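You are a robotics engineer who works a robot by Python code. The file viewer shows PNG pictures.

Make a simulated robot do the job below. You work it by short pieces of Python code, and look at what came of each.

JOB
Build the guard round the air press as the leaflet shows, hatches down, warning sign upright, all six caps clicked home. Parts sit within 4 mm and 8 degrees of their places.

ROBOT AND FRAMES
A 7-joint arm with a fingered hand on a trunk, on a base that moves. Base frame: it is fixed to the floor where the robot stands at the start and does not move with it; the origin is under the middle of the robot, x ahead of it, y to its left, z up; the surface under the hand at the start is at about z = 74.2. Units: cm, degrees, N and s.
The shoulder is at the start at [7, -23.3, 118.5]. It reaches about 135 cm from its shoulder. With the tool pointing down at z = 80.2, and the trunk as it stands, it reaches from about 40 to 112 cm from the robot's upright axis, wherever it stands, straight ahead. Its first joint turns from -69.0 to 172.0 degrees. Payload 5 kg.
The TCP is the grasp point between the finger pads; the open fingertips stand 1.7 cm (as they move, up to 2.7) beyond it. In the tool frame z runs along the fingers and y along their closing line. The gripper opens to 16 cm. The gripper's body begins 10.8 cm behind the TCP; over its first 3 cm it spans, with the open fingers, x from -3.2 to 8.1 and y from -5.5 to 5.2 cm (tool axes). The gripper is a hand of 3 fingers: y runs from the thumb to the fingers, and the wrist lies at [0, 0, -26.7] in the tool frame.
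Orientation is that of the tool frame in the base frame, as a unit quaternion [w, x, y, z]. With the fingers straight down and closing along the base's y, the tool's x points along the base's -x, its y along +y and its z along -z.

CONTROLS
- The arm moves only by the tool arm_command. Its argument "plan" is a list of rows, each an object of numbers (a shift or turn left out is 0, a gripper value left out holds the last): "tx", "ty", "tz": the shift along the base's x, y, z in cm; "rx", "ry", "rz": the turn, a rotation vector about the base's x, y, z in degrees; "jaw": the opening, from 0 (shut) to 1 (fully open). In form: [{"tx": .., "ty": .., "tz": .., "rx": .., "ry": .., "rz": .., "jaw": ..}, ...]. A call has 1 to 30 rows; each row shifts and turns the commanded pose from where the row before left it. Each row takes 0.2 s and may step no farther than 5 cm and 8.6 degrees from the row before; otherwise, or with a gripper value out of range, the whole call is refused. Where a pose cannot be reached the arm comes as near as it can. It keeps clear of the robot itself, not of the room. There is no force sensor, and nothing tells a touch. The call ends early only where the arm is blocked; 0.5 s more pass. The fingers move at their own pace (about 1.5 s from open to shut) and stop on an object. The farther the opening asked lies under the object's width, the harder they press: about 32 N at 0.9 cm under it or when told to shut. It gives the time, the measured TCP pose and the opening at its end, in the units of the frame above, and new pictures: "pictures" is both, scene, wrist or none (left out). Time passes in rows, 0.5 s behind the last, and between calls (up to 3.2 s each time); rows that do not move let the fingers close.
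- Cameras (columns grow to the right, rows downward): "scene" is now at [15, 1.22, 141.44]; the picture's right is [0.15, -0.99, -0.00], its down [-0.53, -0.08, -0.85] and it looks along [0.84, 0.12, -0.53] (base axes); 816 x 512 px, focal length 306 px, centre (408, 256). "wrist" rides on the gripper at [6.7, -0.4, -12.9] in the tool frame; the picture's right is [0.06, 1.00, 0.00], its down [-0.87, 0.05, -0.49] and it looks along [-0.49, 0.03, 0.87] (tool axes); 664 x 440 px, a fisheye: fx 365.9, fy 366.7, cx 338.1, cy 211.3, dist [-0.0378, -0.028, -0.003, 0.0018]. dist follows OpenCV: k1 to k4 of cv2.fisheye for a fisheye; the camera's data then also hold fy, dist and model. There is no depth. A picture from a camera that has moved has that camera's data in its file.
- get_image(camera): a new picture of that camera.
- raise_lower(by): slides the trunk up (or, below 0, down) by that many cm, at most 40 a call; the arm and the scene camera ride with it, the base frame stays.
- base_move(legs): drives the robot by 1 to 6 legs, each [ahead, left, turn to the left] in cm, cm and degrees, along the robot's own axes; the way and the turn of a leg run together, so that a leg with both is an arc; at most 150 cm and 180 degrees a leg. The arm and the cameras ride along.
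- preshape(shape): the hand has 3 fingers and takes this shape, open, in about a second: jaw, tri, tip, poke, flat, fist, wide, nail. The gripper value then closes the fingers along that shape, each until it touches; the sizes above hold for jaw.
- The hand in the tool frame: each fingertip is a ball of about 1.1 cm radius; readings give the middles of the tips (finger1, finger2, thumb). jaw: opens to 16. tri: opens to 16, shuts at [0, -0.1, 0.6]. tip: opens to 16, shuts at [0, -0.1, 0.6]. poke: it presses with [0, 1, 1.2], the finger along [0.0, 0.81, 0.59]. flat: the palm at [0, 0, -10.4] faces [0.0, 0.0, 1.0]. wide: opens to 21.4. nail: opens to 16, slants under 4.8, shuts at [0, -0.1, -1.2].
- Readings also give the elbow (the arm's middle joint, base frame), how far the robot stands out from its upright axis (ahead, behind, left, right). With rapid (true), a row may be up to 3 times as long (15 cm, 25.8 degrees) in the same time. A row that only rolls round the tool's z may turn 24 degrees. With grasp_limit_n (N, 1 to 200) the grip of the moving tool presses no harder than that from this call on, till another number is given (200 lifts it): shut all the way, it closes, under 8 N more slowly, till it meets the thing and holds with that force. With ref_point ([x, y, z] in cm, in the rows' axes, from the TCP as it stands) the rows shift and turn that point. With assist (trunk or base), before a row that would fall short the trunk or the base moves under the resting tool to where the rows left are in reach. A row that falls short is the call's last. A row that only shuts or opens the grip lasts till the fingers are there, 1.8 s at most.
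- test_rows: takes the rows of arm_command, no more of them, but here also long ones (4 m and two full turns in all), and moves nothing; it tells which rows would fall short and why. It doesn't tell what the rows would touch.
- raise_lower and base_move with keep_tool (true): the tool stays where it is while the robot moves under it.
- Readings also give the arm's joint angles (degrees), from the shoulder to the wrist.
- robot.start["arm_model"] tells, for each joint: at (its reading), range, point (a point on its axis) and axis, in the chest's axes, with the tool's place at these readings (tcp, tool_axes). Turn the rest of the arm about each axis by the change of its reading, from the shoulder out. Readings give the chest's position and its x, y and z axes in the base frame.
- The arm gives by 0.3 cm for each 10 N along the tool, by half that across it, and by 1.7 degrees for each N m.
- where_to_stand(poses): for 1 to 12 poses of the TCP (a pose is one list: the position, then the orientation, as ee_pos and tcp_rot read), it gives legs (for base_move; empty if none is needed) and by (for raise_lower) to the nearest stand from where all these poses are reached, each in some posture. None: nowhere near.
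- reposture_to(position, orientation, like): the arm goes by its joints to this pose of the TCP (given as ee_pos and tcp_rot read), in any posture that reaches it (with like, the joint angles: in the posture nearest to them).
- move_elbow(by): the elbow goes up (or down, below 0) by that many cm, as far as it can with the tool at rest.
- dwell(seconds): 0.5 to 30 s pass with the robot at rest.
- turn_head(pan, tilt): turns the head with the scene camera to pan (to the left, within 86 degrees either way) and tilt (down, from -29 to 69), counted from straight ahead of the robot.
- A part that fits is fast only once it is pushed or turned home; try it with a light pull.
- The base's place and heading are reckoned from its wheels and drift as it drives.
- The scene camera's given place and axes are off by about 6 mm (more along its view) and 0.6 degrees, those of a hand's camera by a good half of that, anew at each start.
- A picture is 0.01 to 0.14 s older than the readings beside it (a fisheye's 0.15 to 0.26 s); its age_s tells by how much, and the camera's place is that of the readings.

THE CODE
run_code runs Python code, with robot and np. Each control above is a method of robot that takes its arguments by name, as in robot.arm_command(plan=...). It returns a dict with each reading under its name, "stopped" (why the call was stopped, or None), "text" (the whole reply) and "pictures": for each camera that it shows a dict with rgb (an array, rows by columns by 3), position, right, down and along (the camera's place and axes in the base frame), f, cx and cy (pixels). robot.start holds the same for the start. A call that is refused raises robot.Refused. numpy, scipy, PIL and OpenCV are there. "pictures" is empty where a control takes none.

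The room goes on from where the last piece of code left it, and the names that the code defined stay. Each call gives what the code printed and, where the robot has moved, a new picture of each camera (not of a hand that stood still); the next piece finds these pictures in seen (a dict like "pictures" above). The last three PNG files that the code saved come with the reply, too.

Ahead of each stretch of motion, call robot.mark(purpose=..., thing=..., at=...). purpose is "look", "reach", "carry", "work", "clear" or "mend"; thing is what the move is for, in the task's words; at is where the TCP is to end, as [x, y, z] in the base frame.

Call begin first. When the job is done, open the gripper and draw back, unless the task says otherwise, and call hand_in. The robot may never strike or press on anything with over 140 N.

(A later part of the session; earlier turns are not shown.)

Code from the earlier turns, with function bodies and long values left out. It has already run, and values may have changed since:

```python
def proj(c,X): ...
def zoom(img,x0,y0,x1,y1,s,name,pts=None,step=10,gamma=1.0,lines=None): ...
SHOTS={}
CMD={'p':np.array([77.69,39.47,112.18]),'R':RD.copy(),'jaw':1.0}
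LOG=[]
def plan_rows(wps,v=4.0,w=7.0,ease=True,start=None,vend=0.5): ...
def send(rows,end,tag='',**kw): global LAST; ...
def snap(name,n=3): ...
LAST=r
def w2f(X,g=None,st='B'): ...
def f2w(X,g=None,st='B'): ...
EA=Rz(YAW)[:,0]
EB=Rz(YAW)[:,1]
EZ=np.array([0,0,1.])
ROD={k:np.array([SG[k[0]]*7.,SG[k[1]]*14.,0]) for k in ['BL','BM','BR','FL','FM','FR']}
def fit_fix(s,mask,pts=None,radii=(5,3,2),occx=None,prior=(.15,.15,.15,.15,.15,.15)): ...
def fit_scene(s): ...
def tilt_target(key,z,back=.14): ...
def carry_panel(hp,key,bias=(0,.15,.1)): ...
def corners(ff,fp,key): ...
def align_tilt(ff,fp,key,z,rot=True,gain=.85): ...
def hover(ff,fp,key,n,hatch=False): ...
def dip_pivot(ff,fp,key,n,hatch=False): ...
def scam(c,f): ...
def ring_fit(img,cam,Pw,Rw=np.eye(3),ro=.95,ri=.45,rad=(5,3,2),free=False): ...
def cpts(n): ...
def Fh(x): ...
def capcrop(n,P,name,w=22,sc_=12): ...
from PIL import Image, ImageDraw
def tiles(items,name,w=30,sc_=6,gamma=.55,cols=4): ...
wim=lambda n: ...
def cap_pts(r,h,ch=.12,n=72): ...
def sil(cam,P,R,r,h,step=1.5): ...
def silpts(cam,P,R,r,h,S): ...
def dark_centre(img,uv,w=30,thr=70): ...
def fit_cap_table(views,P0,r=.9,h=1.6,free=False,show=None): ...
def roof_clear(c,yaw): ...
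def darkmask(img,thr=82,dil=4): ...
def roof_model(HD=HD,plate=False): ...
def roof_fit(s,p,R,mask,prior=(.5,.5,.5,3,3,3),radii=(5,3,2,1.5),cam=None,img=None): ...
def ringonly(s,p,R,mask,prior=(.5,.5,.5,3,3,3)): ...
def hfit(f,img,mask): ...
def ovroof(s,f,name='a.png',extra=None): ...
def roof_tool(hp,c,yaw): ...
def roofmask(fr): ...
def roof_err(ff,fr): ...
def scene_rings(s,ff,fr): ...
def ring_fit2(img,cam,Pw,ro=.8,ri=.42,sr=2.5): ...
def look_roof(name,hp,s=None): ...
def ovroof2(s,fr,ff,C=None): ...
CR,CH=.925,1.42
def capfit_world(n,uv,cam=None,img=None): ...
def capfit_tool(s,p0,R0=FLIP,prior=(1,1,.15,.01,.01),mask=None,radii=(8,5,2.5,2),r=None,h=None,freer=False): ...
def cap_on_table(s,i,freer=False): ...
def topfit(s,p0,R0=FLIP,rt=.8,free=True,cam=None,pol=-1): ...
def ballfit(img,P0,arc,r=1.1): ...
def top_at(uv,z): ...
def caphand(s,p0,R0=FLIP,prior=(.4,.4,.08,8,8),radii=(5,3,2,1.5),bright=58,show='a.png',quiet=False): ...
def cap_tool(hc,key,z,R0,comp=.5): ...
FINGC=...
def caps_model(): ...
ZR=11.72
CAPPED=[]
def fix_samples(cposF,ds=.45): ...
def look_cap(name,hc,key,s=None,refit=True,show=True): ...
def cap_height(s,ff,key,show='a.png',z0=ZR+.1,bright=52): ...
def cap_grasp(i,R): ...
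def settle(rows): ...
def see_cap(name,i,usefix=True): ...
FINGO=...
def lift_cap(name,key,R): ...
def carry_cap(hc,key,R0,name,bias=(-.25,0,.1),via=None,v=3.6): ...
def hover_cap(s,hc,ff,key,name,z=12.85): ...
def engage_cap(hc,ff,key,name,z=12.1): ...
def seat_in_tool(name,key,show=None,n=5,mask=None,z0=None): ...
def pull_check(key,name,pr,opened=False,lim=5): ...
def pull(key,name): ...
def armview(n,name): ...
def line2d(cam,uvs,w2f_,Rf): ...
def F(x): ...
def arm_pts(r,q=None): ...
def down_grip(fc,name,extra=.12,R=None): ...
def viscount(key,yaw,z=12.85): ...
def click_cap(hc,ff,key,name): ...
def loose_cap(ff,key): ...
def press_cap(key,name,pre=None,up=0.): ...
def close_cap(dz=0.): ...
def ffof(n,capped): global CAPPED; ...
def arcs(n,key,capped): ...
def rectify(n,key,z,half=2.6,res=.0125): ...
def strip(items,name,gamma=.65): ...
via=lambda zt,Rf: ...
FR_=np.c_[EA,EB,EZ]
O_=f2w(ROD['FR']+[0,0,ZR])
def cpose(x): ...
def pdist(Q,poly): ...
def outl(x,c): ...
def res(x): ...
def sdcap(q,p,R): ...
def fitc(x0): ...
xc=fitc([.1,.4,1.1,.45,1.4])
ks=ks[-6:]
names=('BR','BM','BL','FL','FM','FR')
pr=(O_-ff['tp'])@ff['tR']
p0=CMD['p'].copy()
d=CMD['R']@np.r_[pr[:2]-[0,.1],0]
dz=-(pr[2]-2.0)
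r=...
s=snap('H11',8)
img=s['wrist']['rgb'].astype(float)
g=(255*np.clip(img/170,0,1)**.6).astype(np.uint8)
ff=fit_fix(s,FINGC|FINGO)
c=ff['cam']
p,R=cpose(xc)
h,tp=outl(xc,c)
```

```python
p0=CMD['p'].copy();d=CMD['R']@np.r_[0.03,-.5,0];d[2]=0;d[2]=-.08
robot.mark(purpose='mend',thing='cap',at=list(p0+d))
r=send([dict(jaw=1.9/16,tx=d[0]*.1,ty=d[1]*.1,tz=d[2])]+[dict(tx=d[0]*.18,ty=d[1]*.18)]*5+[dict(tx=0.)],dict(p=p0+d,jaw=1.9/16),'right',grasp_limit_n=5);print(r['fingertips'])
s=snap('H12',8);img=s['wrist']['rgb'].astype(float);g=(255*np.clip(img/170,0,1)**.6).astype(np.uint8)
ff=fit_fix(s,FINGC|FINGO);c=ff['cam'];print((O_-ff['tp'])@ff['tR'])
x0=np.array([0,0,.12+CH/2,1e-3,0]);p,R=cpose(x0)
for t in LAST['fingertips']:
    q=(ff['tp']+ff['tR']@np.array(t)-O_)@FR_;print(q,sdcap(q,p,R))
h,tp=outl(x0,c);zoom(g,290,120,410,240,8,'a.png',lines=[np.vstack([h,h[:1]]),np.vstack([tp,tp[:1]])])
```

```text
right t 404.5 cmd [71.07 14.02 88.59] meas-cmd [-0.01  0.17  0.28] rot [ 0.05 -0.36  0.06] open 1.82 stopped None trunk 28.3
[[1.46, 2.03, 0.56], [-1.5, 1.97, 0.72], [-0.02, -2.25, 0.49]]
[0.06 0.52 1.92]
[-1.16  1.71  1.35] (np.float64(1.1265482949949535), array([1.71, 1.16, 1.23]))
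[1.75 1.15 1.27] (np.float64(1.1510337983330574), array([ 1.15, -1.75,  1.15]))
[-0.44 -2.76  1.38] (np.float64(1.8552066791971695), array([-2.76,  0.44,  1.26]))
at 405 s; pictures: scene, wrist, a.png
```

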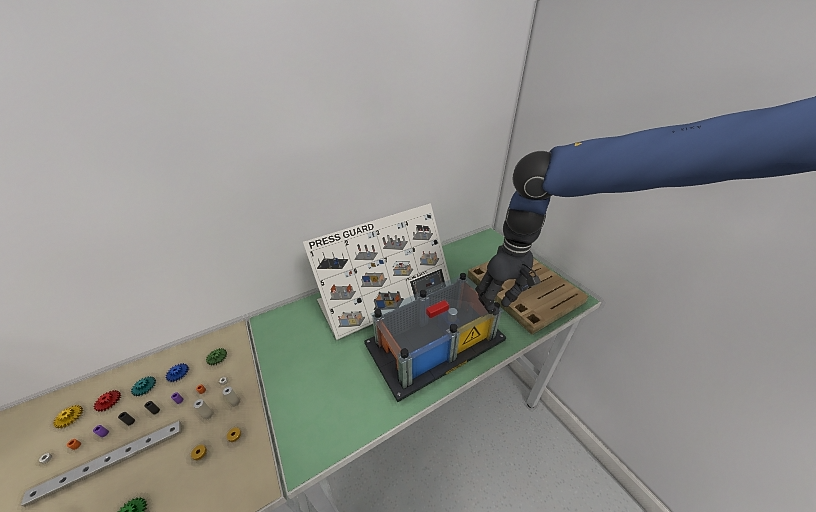

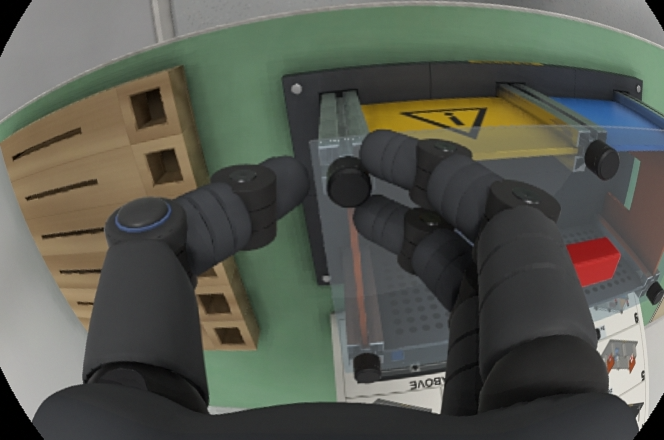

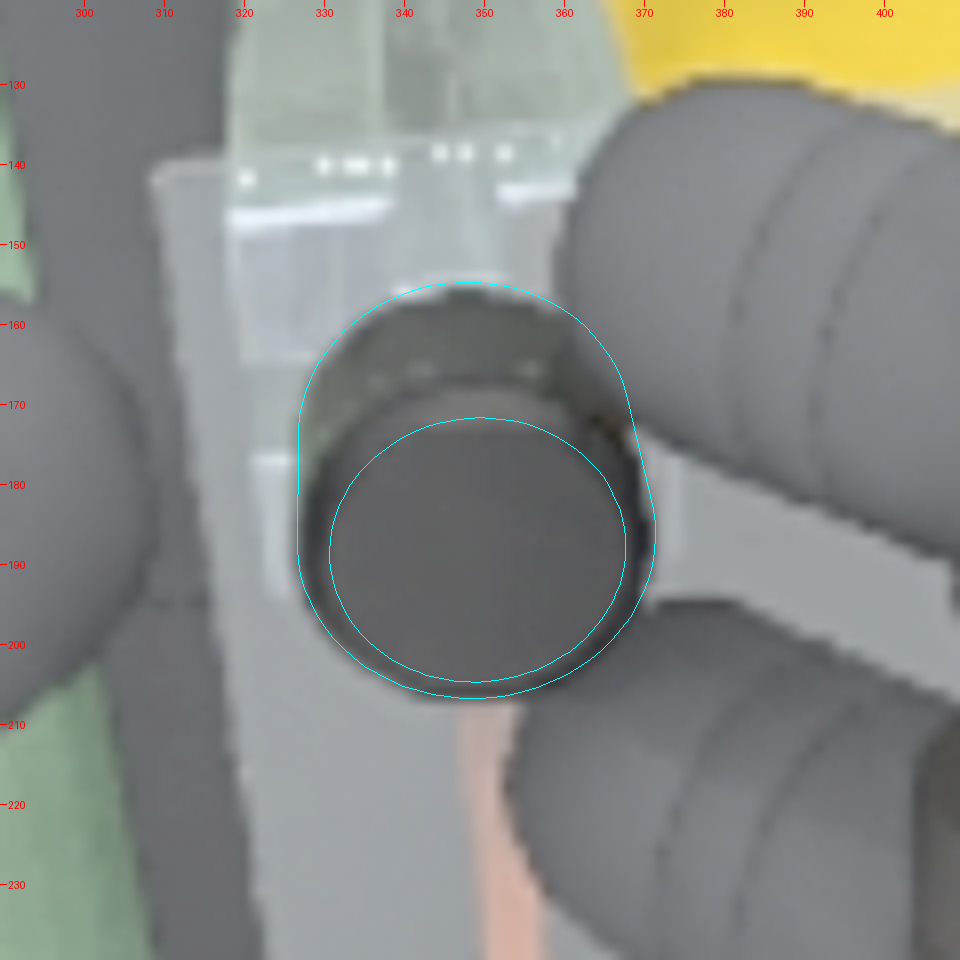

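```python
pr=(O_-ff['tp'])@ff['tR'];p0=CMD['p'].copy();d=CMD['R']@np.r_[pr[:2]-[0,.12],0];d[2]=0;up=3.75-pr[2];print(d,up)
robot.mark(purpose='work',thing='cap',at=list(p0+d))
r=send([dict(tx=d[0]*.5,ty=d[1]*.5),dict(tx=d[0]*.5,ty=d[1]*.5,tz=.1*up),dict(tz=.4*up),dict(tz=.5*up),dict(tx=0.),dict(jaw=0)],dict(p=p0+d+up*EZ,jaw=0),'shut',grasp_limit_n=200);print(r['fingertips'])
pr,x=seat_in_tool('H13a','FR','c.png')
```

```text
[-0.04  0.4   0.  ] 1.8299269588411187
shut t 406.9 cmd [71.02 14.42 90.42] meas-cmd [-0.04  0.    0.26] rot [ 0.04 -0.59  0.06] open 0.0 stopped None trunk 28.3
[[1.43, 0.34, 0.36], [-1.49, 0.39, 0.51], [0.03, -0.49, 0.26]]
H13a seat in tool [0.05 0.17 3.65] tool-cmd [-0.    0.07  0.09] 208
FR cap offset [-0.   -0.01  0.11] 16
at 407 s; pictures: scene, wrist, c.png
```

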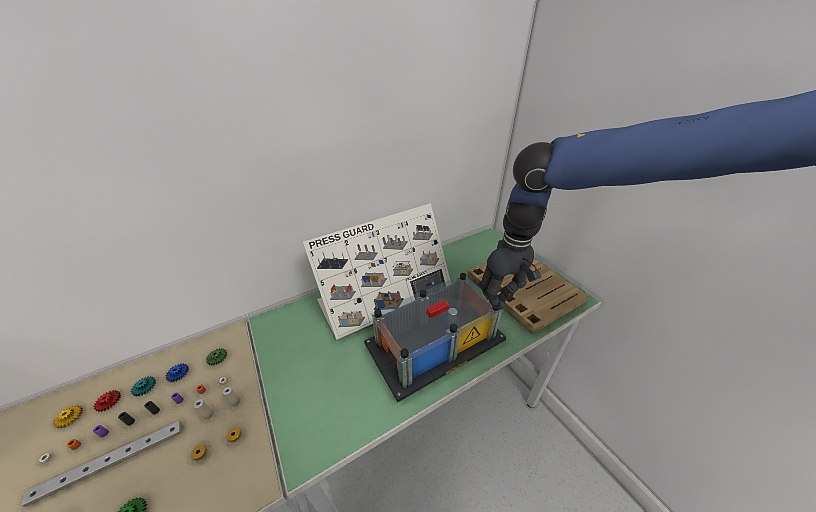

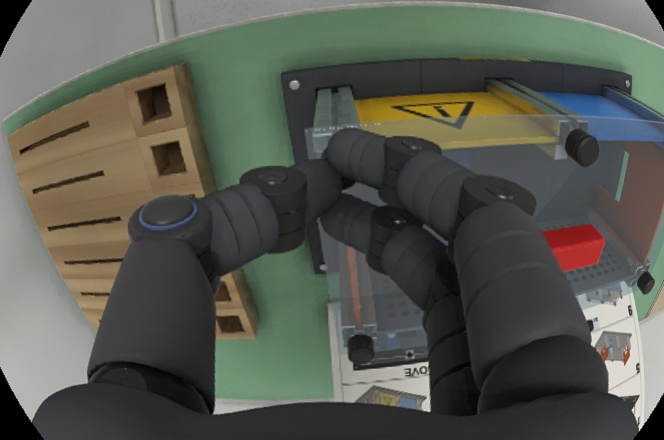

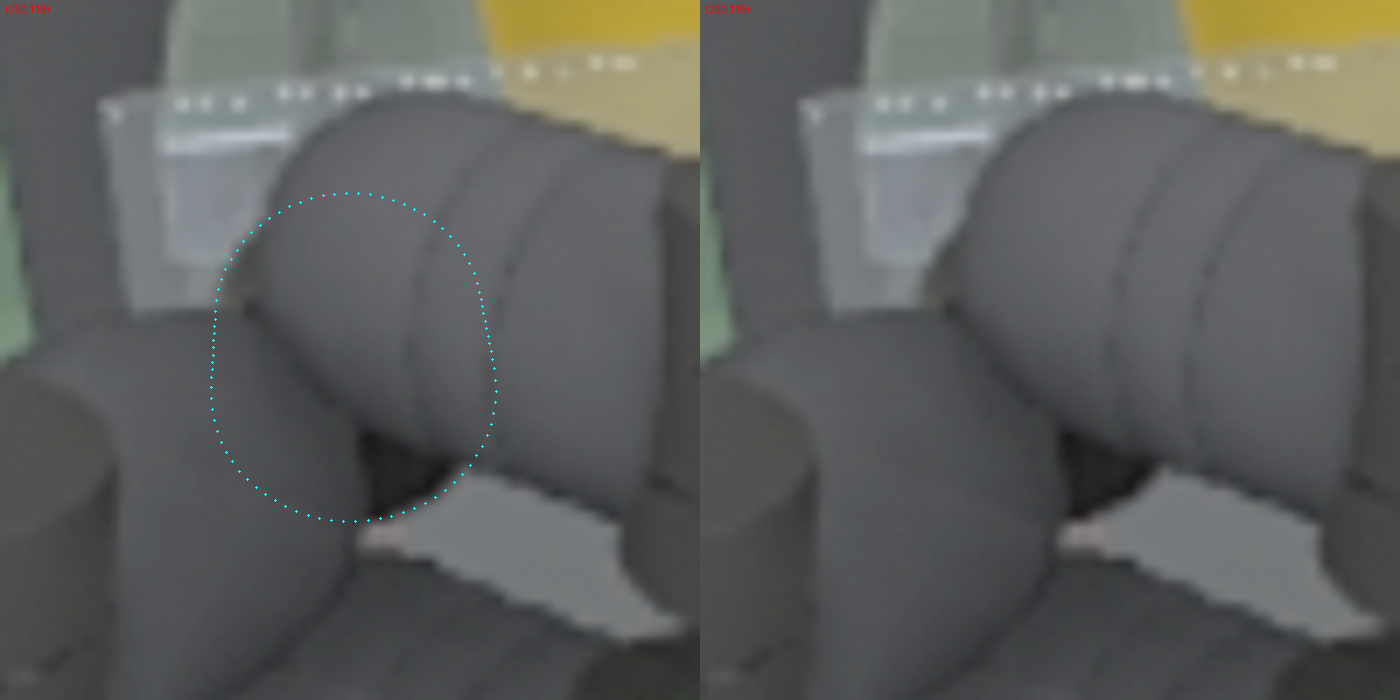

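```python
p1=CMD['p'].copy();d=CMD['R']@np.r_[pr[:2]-[0.02,.05],0];d[2]=0;h=pr[2]-2.9+1.2
r=send([dict(tx=d[0],ty=d[1],tz=-.4)]+[dict(tz=-(h-.4)*f) for f in (.3,.28,.24,.18)]+[dict(tx=0.)],dict(p=p1+d-h*EZ),'click');print(r['fingertips'])
pb,xb=seat_in_tool('H13b','FR','c.png')
```

```text
click t 408.3 cmd [71.   14.54 88.48] meas-cmd [-0.16  0.01  1.59] rot [-0.3  -0.7   0.05] open 0.0 stopped None trunk 28.3
[[1.43, 0.34, 0.36], [-1.39, 0.32, 0.4], [0.01, -0.44, 0.1]]
H13b seat in tool [0.01 0.11 3.13] tool-cmd [-0.02  0.03  1.51] 198
FR cap offset [-0.   -0.01 -0.02] 7
at 408 s; pictures: scene, wrist, c.png
```

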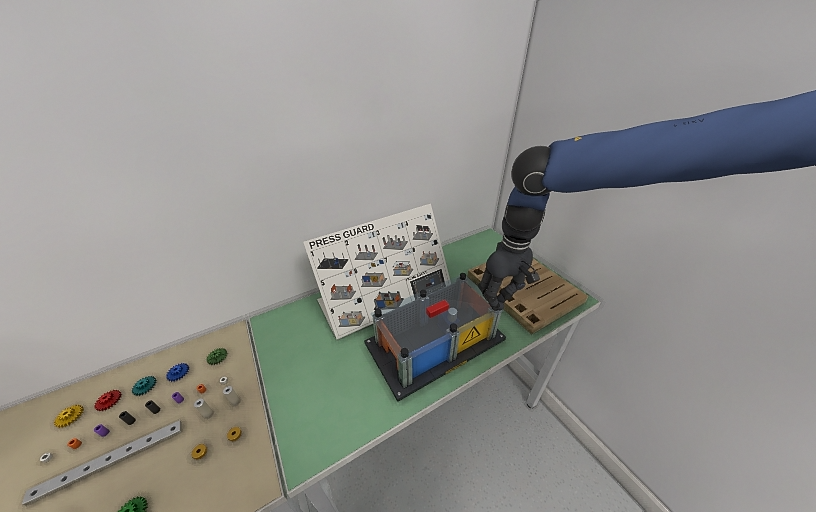

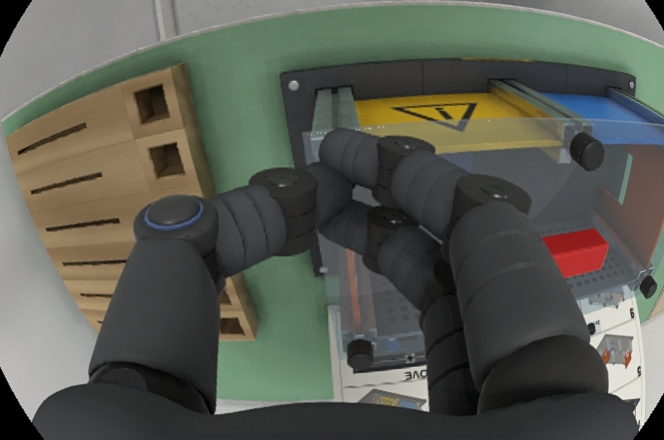

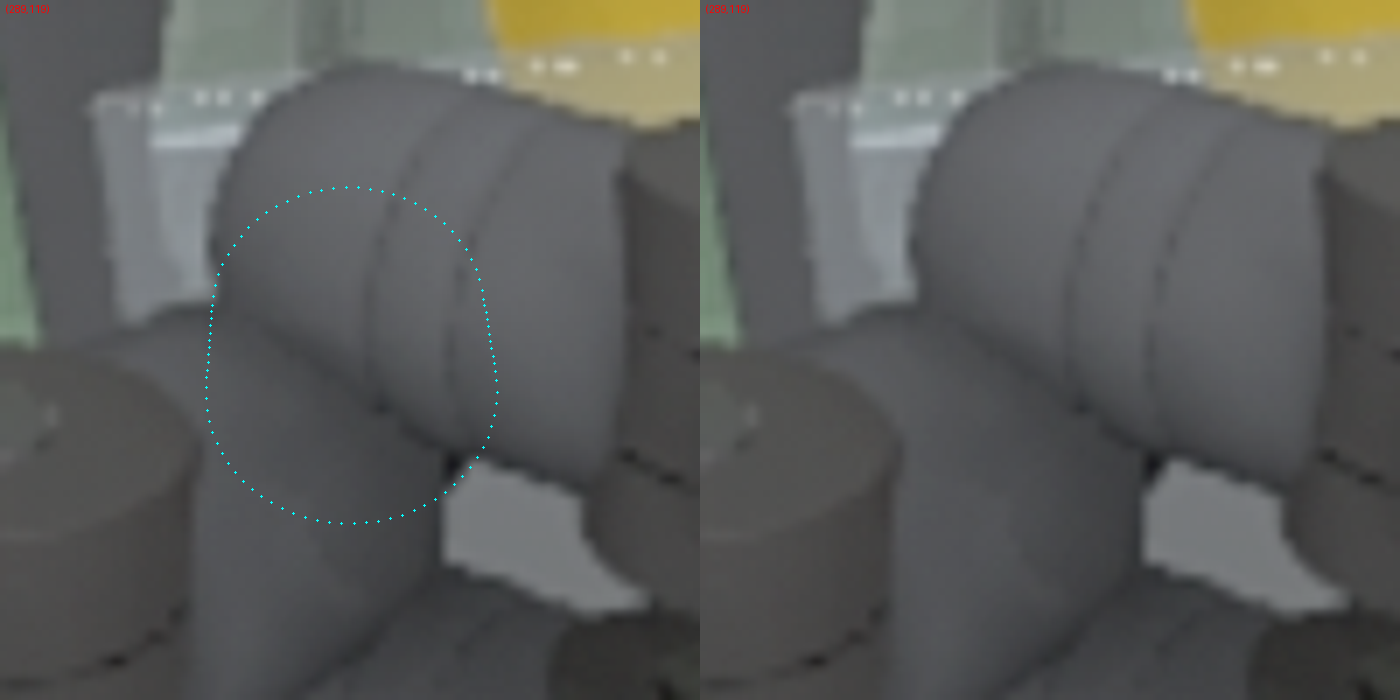

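```python
p2=p1+d+.25*EZ;u=p2[2]-CMD['p'][2]
r=send([dict(tz=u*.3),dict(tz=u*.3),dict(tz=u*.4),dict(tx=0.),dict(jaw=2.1/16)],dict(p=p2,jaw=2.1/16),'reopen');print(r['fingertips'])
pr,x=seat_in_tool('H13c','FR','c.png')
```

```text
reopen t 410.0 cmd [71.   14.54 90.67] meas-cmd [-0.19  0.2   0.19] rot [-0.07 -0.47 -0.06] open 2.05 stopped None trunk 28.3
[[1.48, 2.02, 0.59], [-1.54, 2.15, 0.58], [-0.02, -2.18, 0.54]]
H13c seat in tool [-0.06 -0.05  4.  ] tool-cmd [-0.09  0.17  0.2 ] 219
FR cap offset [ 0.08 -0.01 -0.01] 92
at 410 s; pictures: scene, wrist, c.png
```

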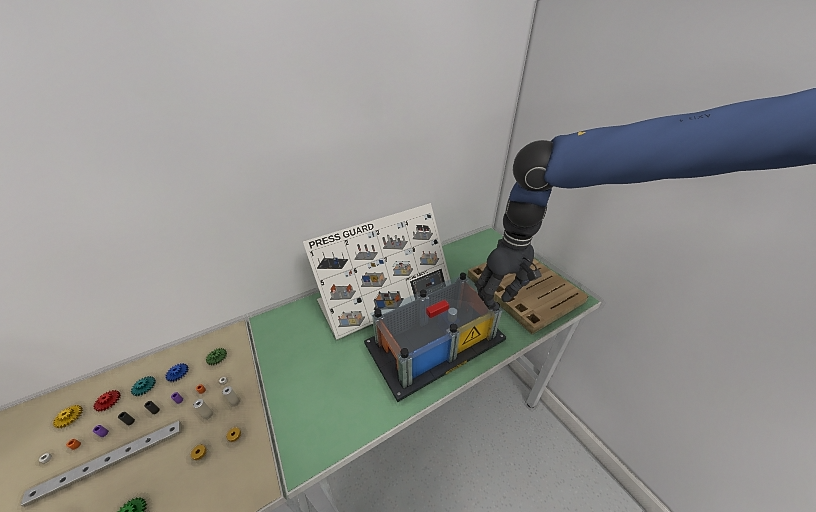

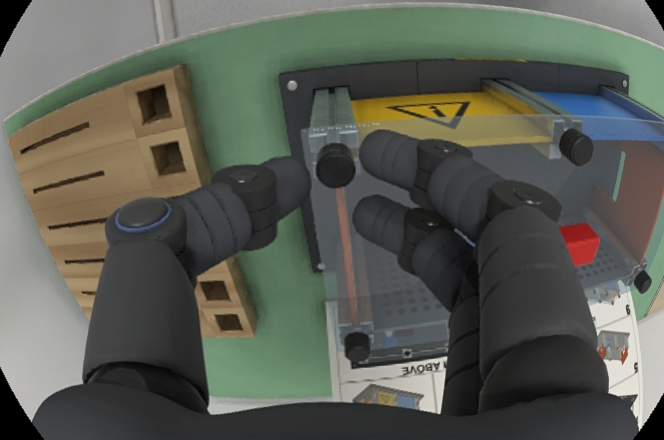

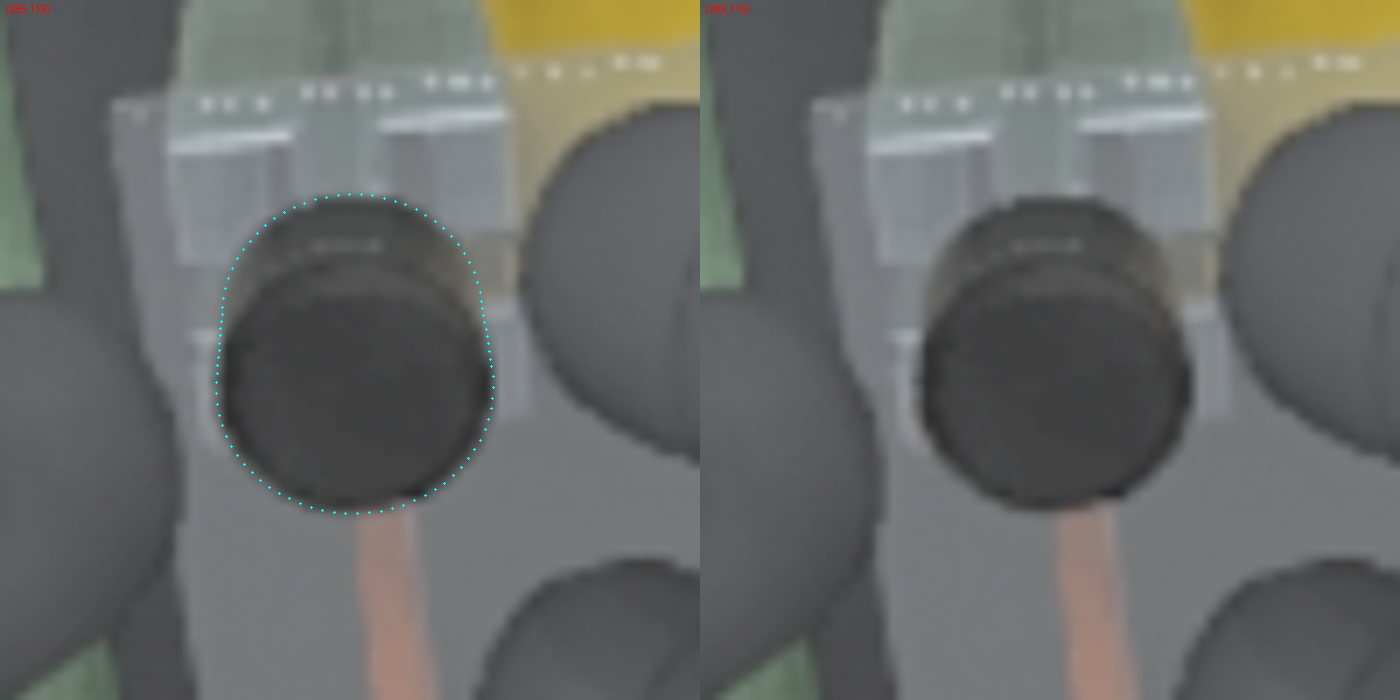

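```python
p0=CMD['p'].copy();d=CMD['R']@np.r_[pr[:2]+[-.05,0]-[0,.2],0];d[2]=0;dz=-(pr[2]-1.93)
robot.mark(purpose='work',thing='cap',at=list(p0+d+dz*EZ))
r=send([dict(tx=d[0],ty=d[1],tz=dz*.25),dict(tz=dz*.3),dict(tz=dz*.27),dict(tz=dz*.18)],dict(p=p0+d+dz*EZ),'down')
pr,x=pull_check('FR','H13',pr,opened=True)
```

```text
down t 411.1 cmd [71.1  14.28 88.6 ] meas-cmd [-0.27  0.2   0.21] rot [ 0.05 -0.47 -0.06] open 2.06 stopped None trunk 28.3
light t 412.5 cmd [71.1  14.28 88.6 ] meas-cmd [-0.25  0.2   0.19] rot [-0.18 -0.58 -0.06] open 1.16 stopped None trunk 28.3
[[1.46, 1.52, 0.57], [-1.56, 1.63, 0.62], [0.02, -1.76, 0.44]]
H13d seat in tool [-0.01  0.17  1.91] tool-cmd [-0.1   0.24  0.17] 202
FR cap offset [ 0.07 -0.01 -0.  ] 40
at 413 s; pictures: scene, wrist, b.png
```

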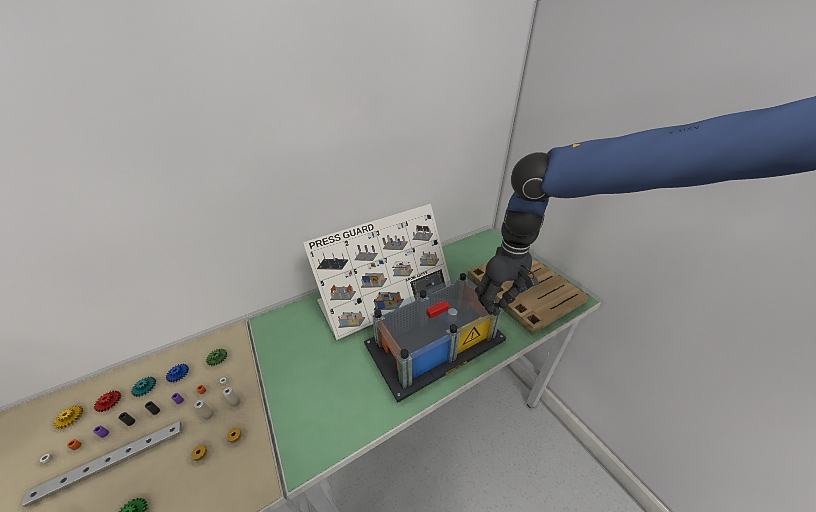

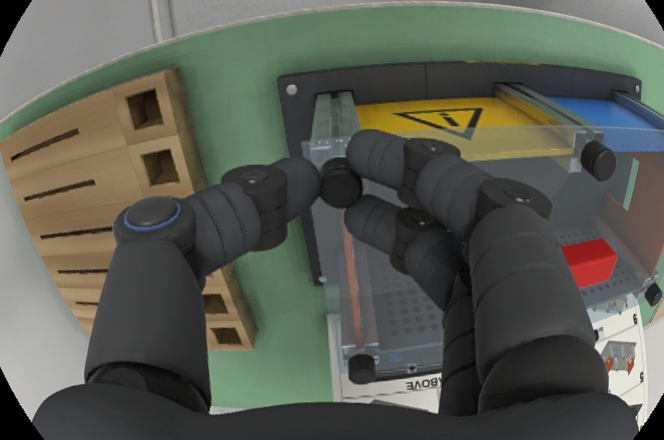

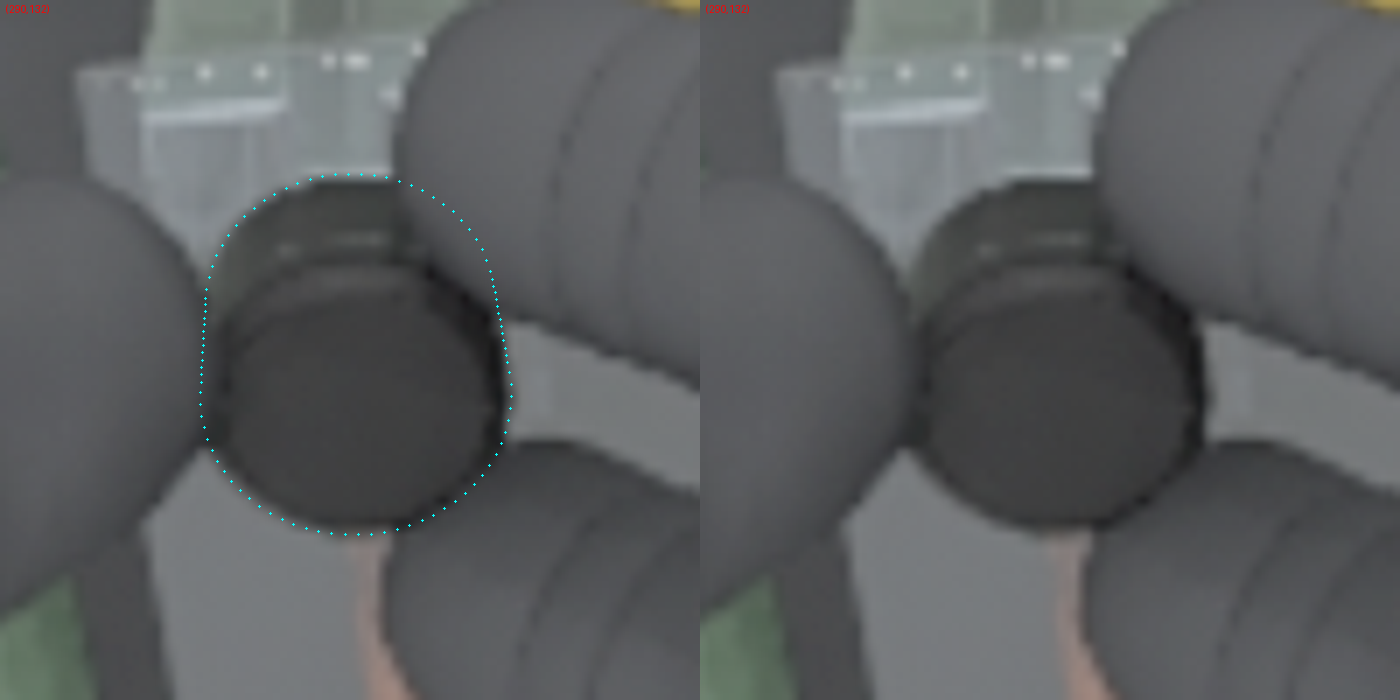

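```python
pr,x=pull('FR','H13')
```

```text
pull t 413.8 cmd [71.1  14.28 89.5 ] meas-cmd [-0.07  0.14  0.27] rot [-0.18 -0.58 -0.06] open 1.01 stopped None trunk 28.3
[[1.46, 1.52, 0.57], [-1.55, 1.38, 0.63], [0.0, -1.49, 0.4]]
H13e seat in tool [0.07 0.18 2.87] tool-cmd [-0.04  0.2   0.23] 207
FR cap offset [ 0.03 -0.    0.06] 47
at 414 s; pictures: scene, wrist, a.png
```

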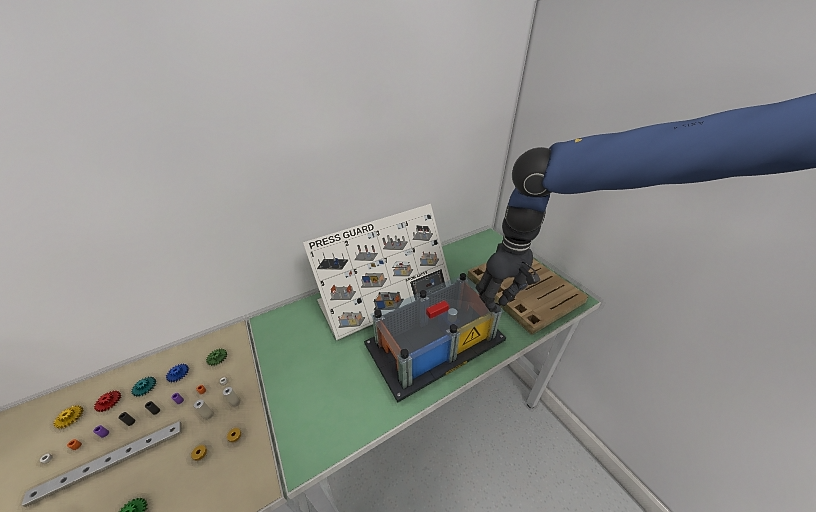

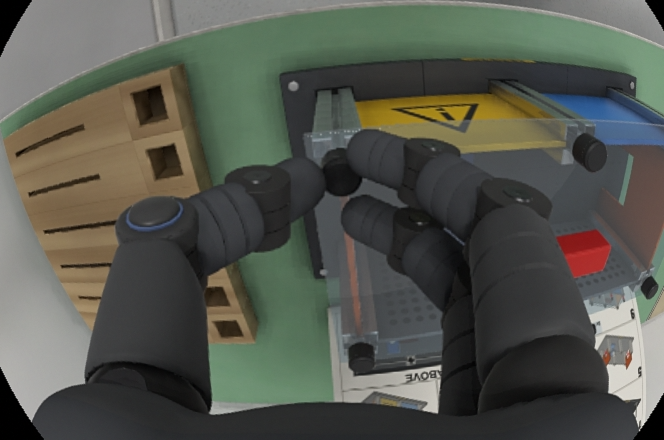

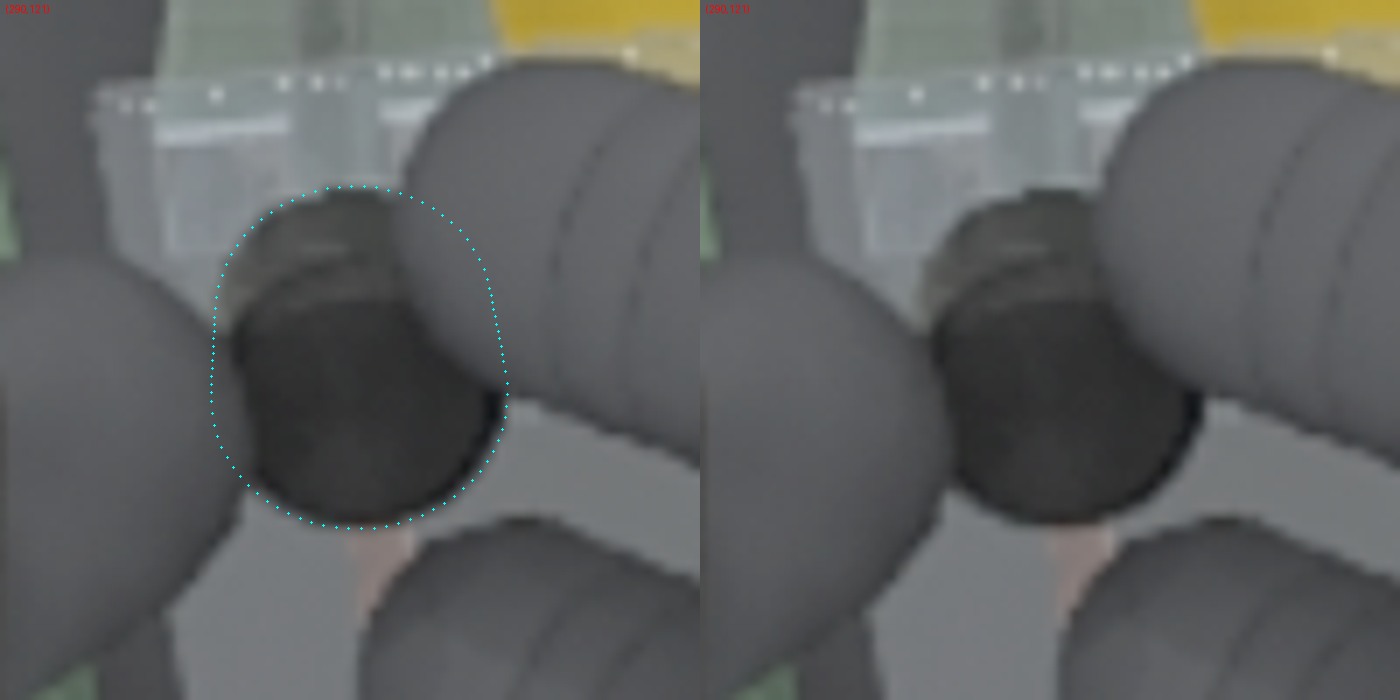

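```python
CAPPED.append('FR')
p0=CMD['p'].copy();pe=p0+17*EZ-5*EA+9*EB
W=[(p0+2.5*EZ,None,None),(p0+7*EZ-.7*EA+1*EB,None,.35),(pe,None,1.)]
rows,end=plan_rows(W,3.5,7.0,True)
print(w2f(np.array(LAST['elbow'])),robot.test_rows(plan=rows)['text'][:300])
robot.mark(purpose='clear',thing='guard',at=list(pe))
r=send(rows,end,'clear',grasp_limit_n=200);print(r['fingertips'],w2f(np.array(r['elbow'])))
s=snap('END',8)
zoom(s['scene']['rgb'],295,195,525,410,5,'a.png',step=0)
zoom(s['wrist']['rgb'],130,60,560,380,3,'b.png',step=0)
```

```text
[-43.06 -34.5   65.33] every row is in reach
fingertips at the last pose, as now bent (base frame): [[63.4, 24.1, 106.1], [66.3, 23.9, 106.2], [64.7, 21.1, 106.3]]
clear t 415.7 cmd [ 64.93  22.52 106.5 ] meas-cmd [-0.32  0.13  0.11] rot [-0.18 -0.58 -0.06] open 9.94 stopped None trunk 28.3
[[1.5, 6.02, 0.68], [-1.49, 5.83, 0.74], [-0.03, -6.16, 0.52]] [-46.6  -31.23  76.75]
at 416 s; pictures: scene, wrist, a.png, b.png
```

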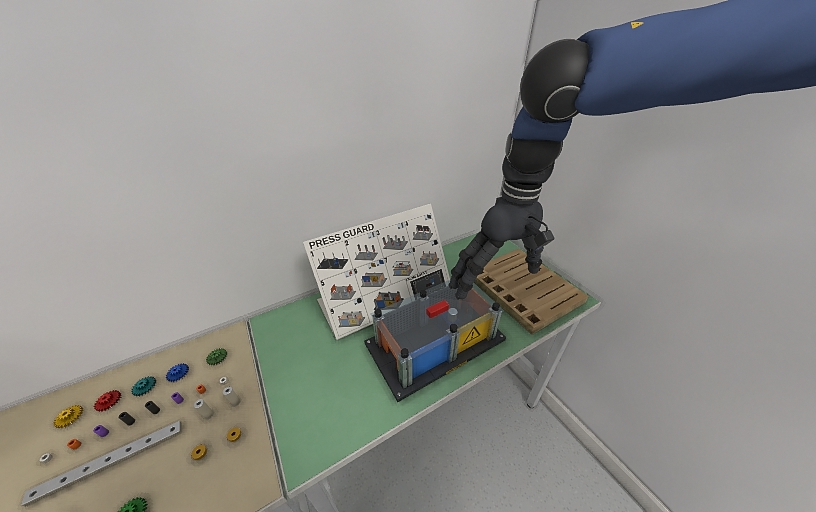

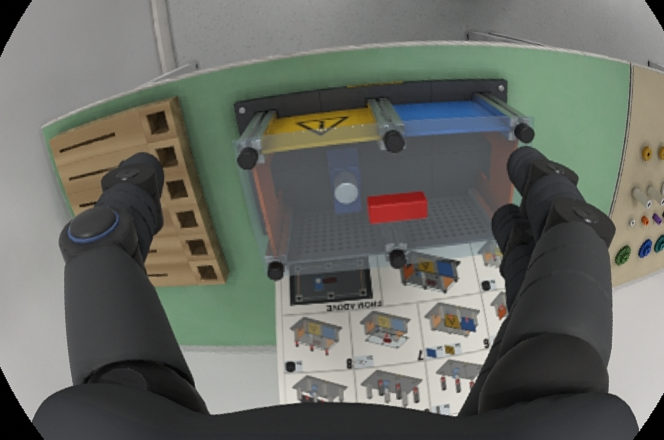

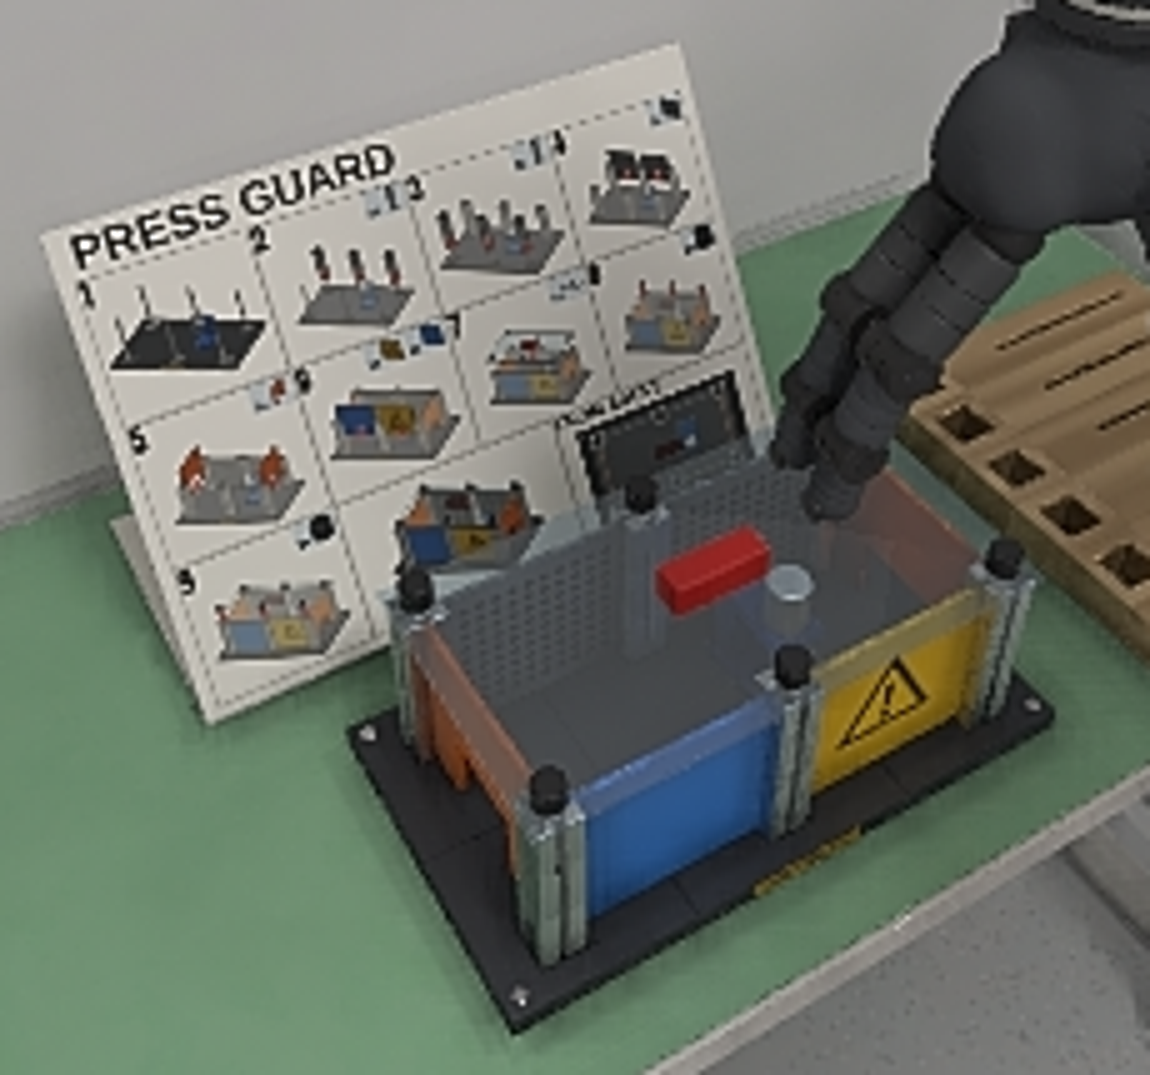

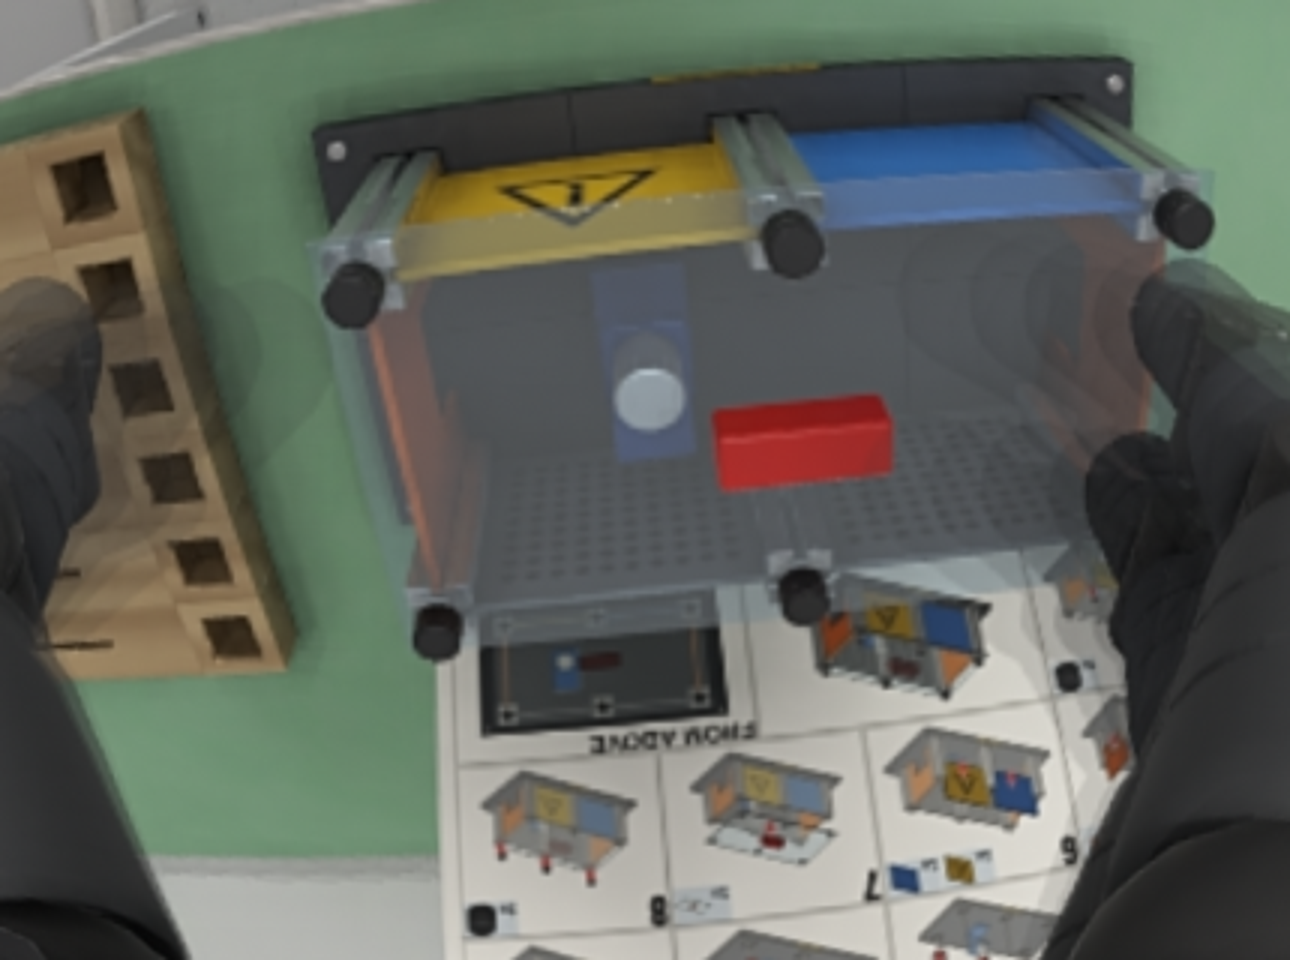

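```python
s=snap('END2',8);ff=fit_fix(s,FINGO)
for k in ('FR','FM','FL','BR','BM'): cap_height(s,ff,k,None,z0=ZR)
sc=s['scene'];print(proj(sc,[f2w(ROD['BL']+[0,0,ZR+.7])]))
Image.fromarray(s['wrist']['rgb'][::-1,::-1].copy()).resize((1328,880),Image.BICUBIC).save('a.png')
```

```text
FR cap offset [ 0.01 -0.01  0.18] 82
FM cap offset [ 0.03 -0.03  0.03] 82
FL cap offset [0.01 0.   0.04] 85
BR cap offset [ 0.   -0.02  0.11] 86
BM cap offset [ 0.01 -0.01  0.1 ] 76
[[378.95 312.65]]
at 416 s; pictures: a.png
```

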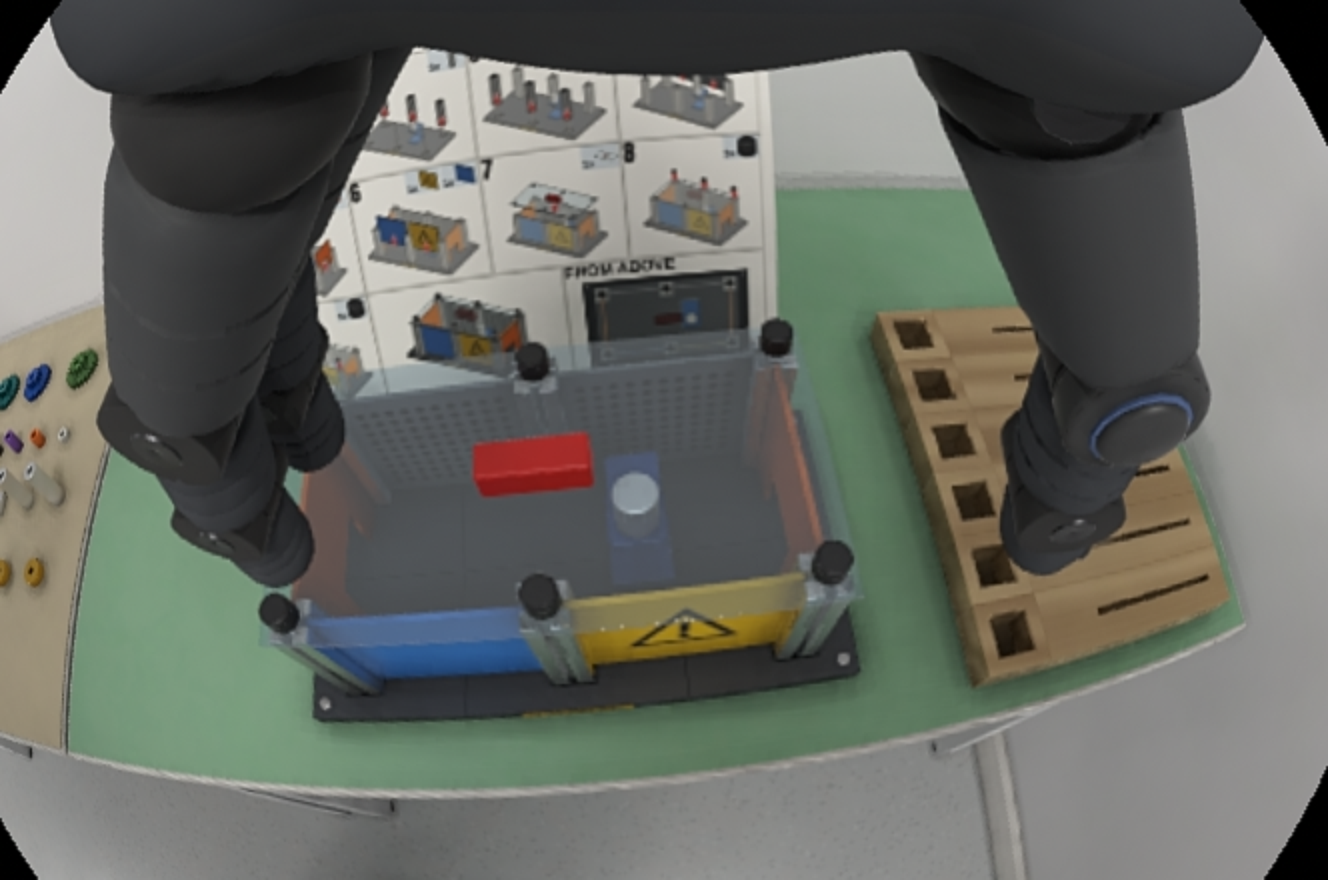

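Request:
hand_in()

```text
Handed in.
```

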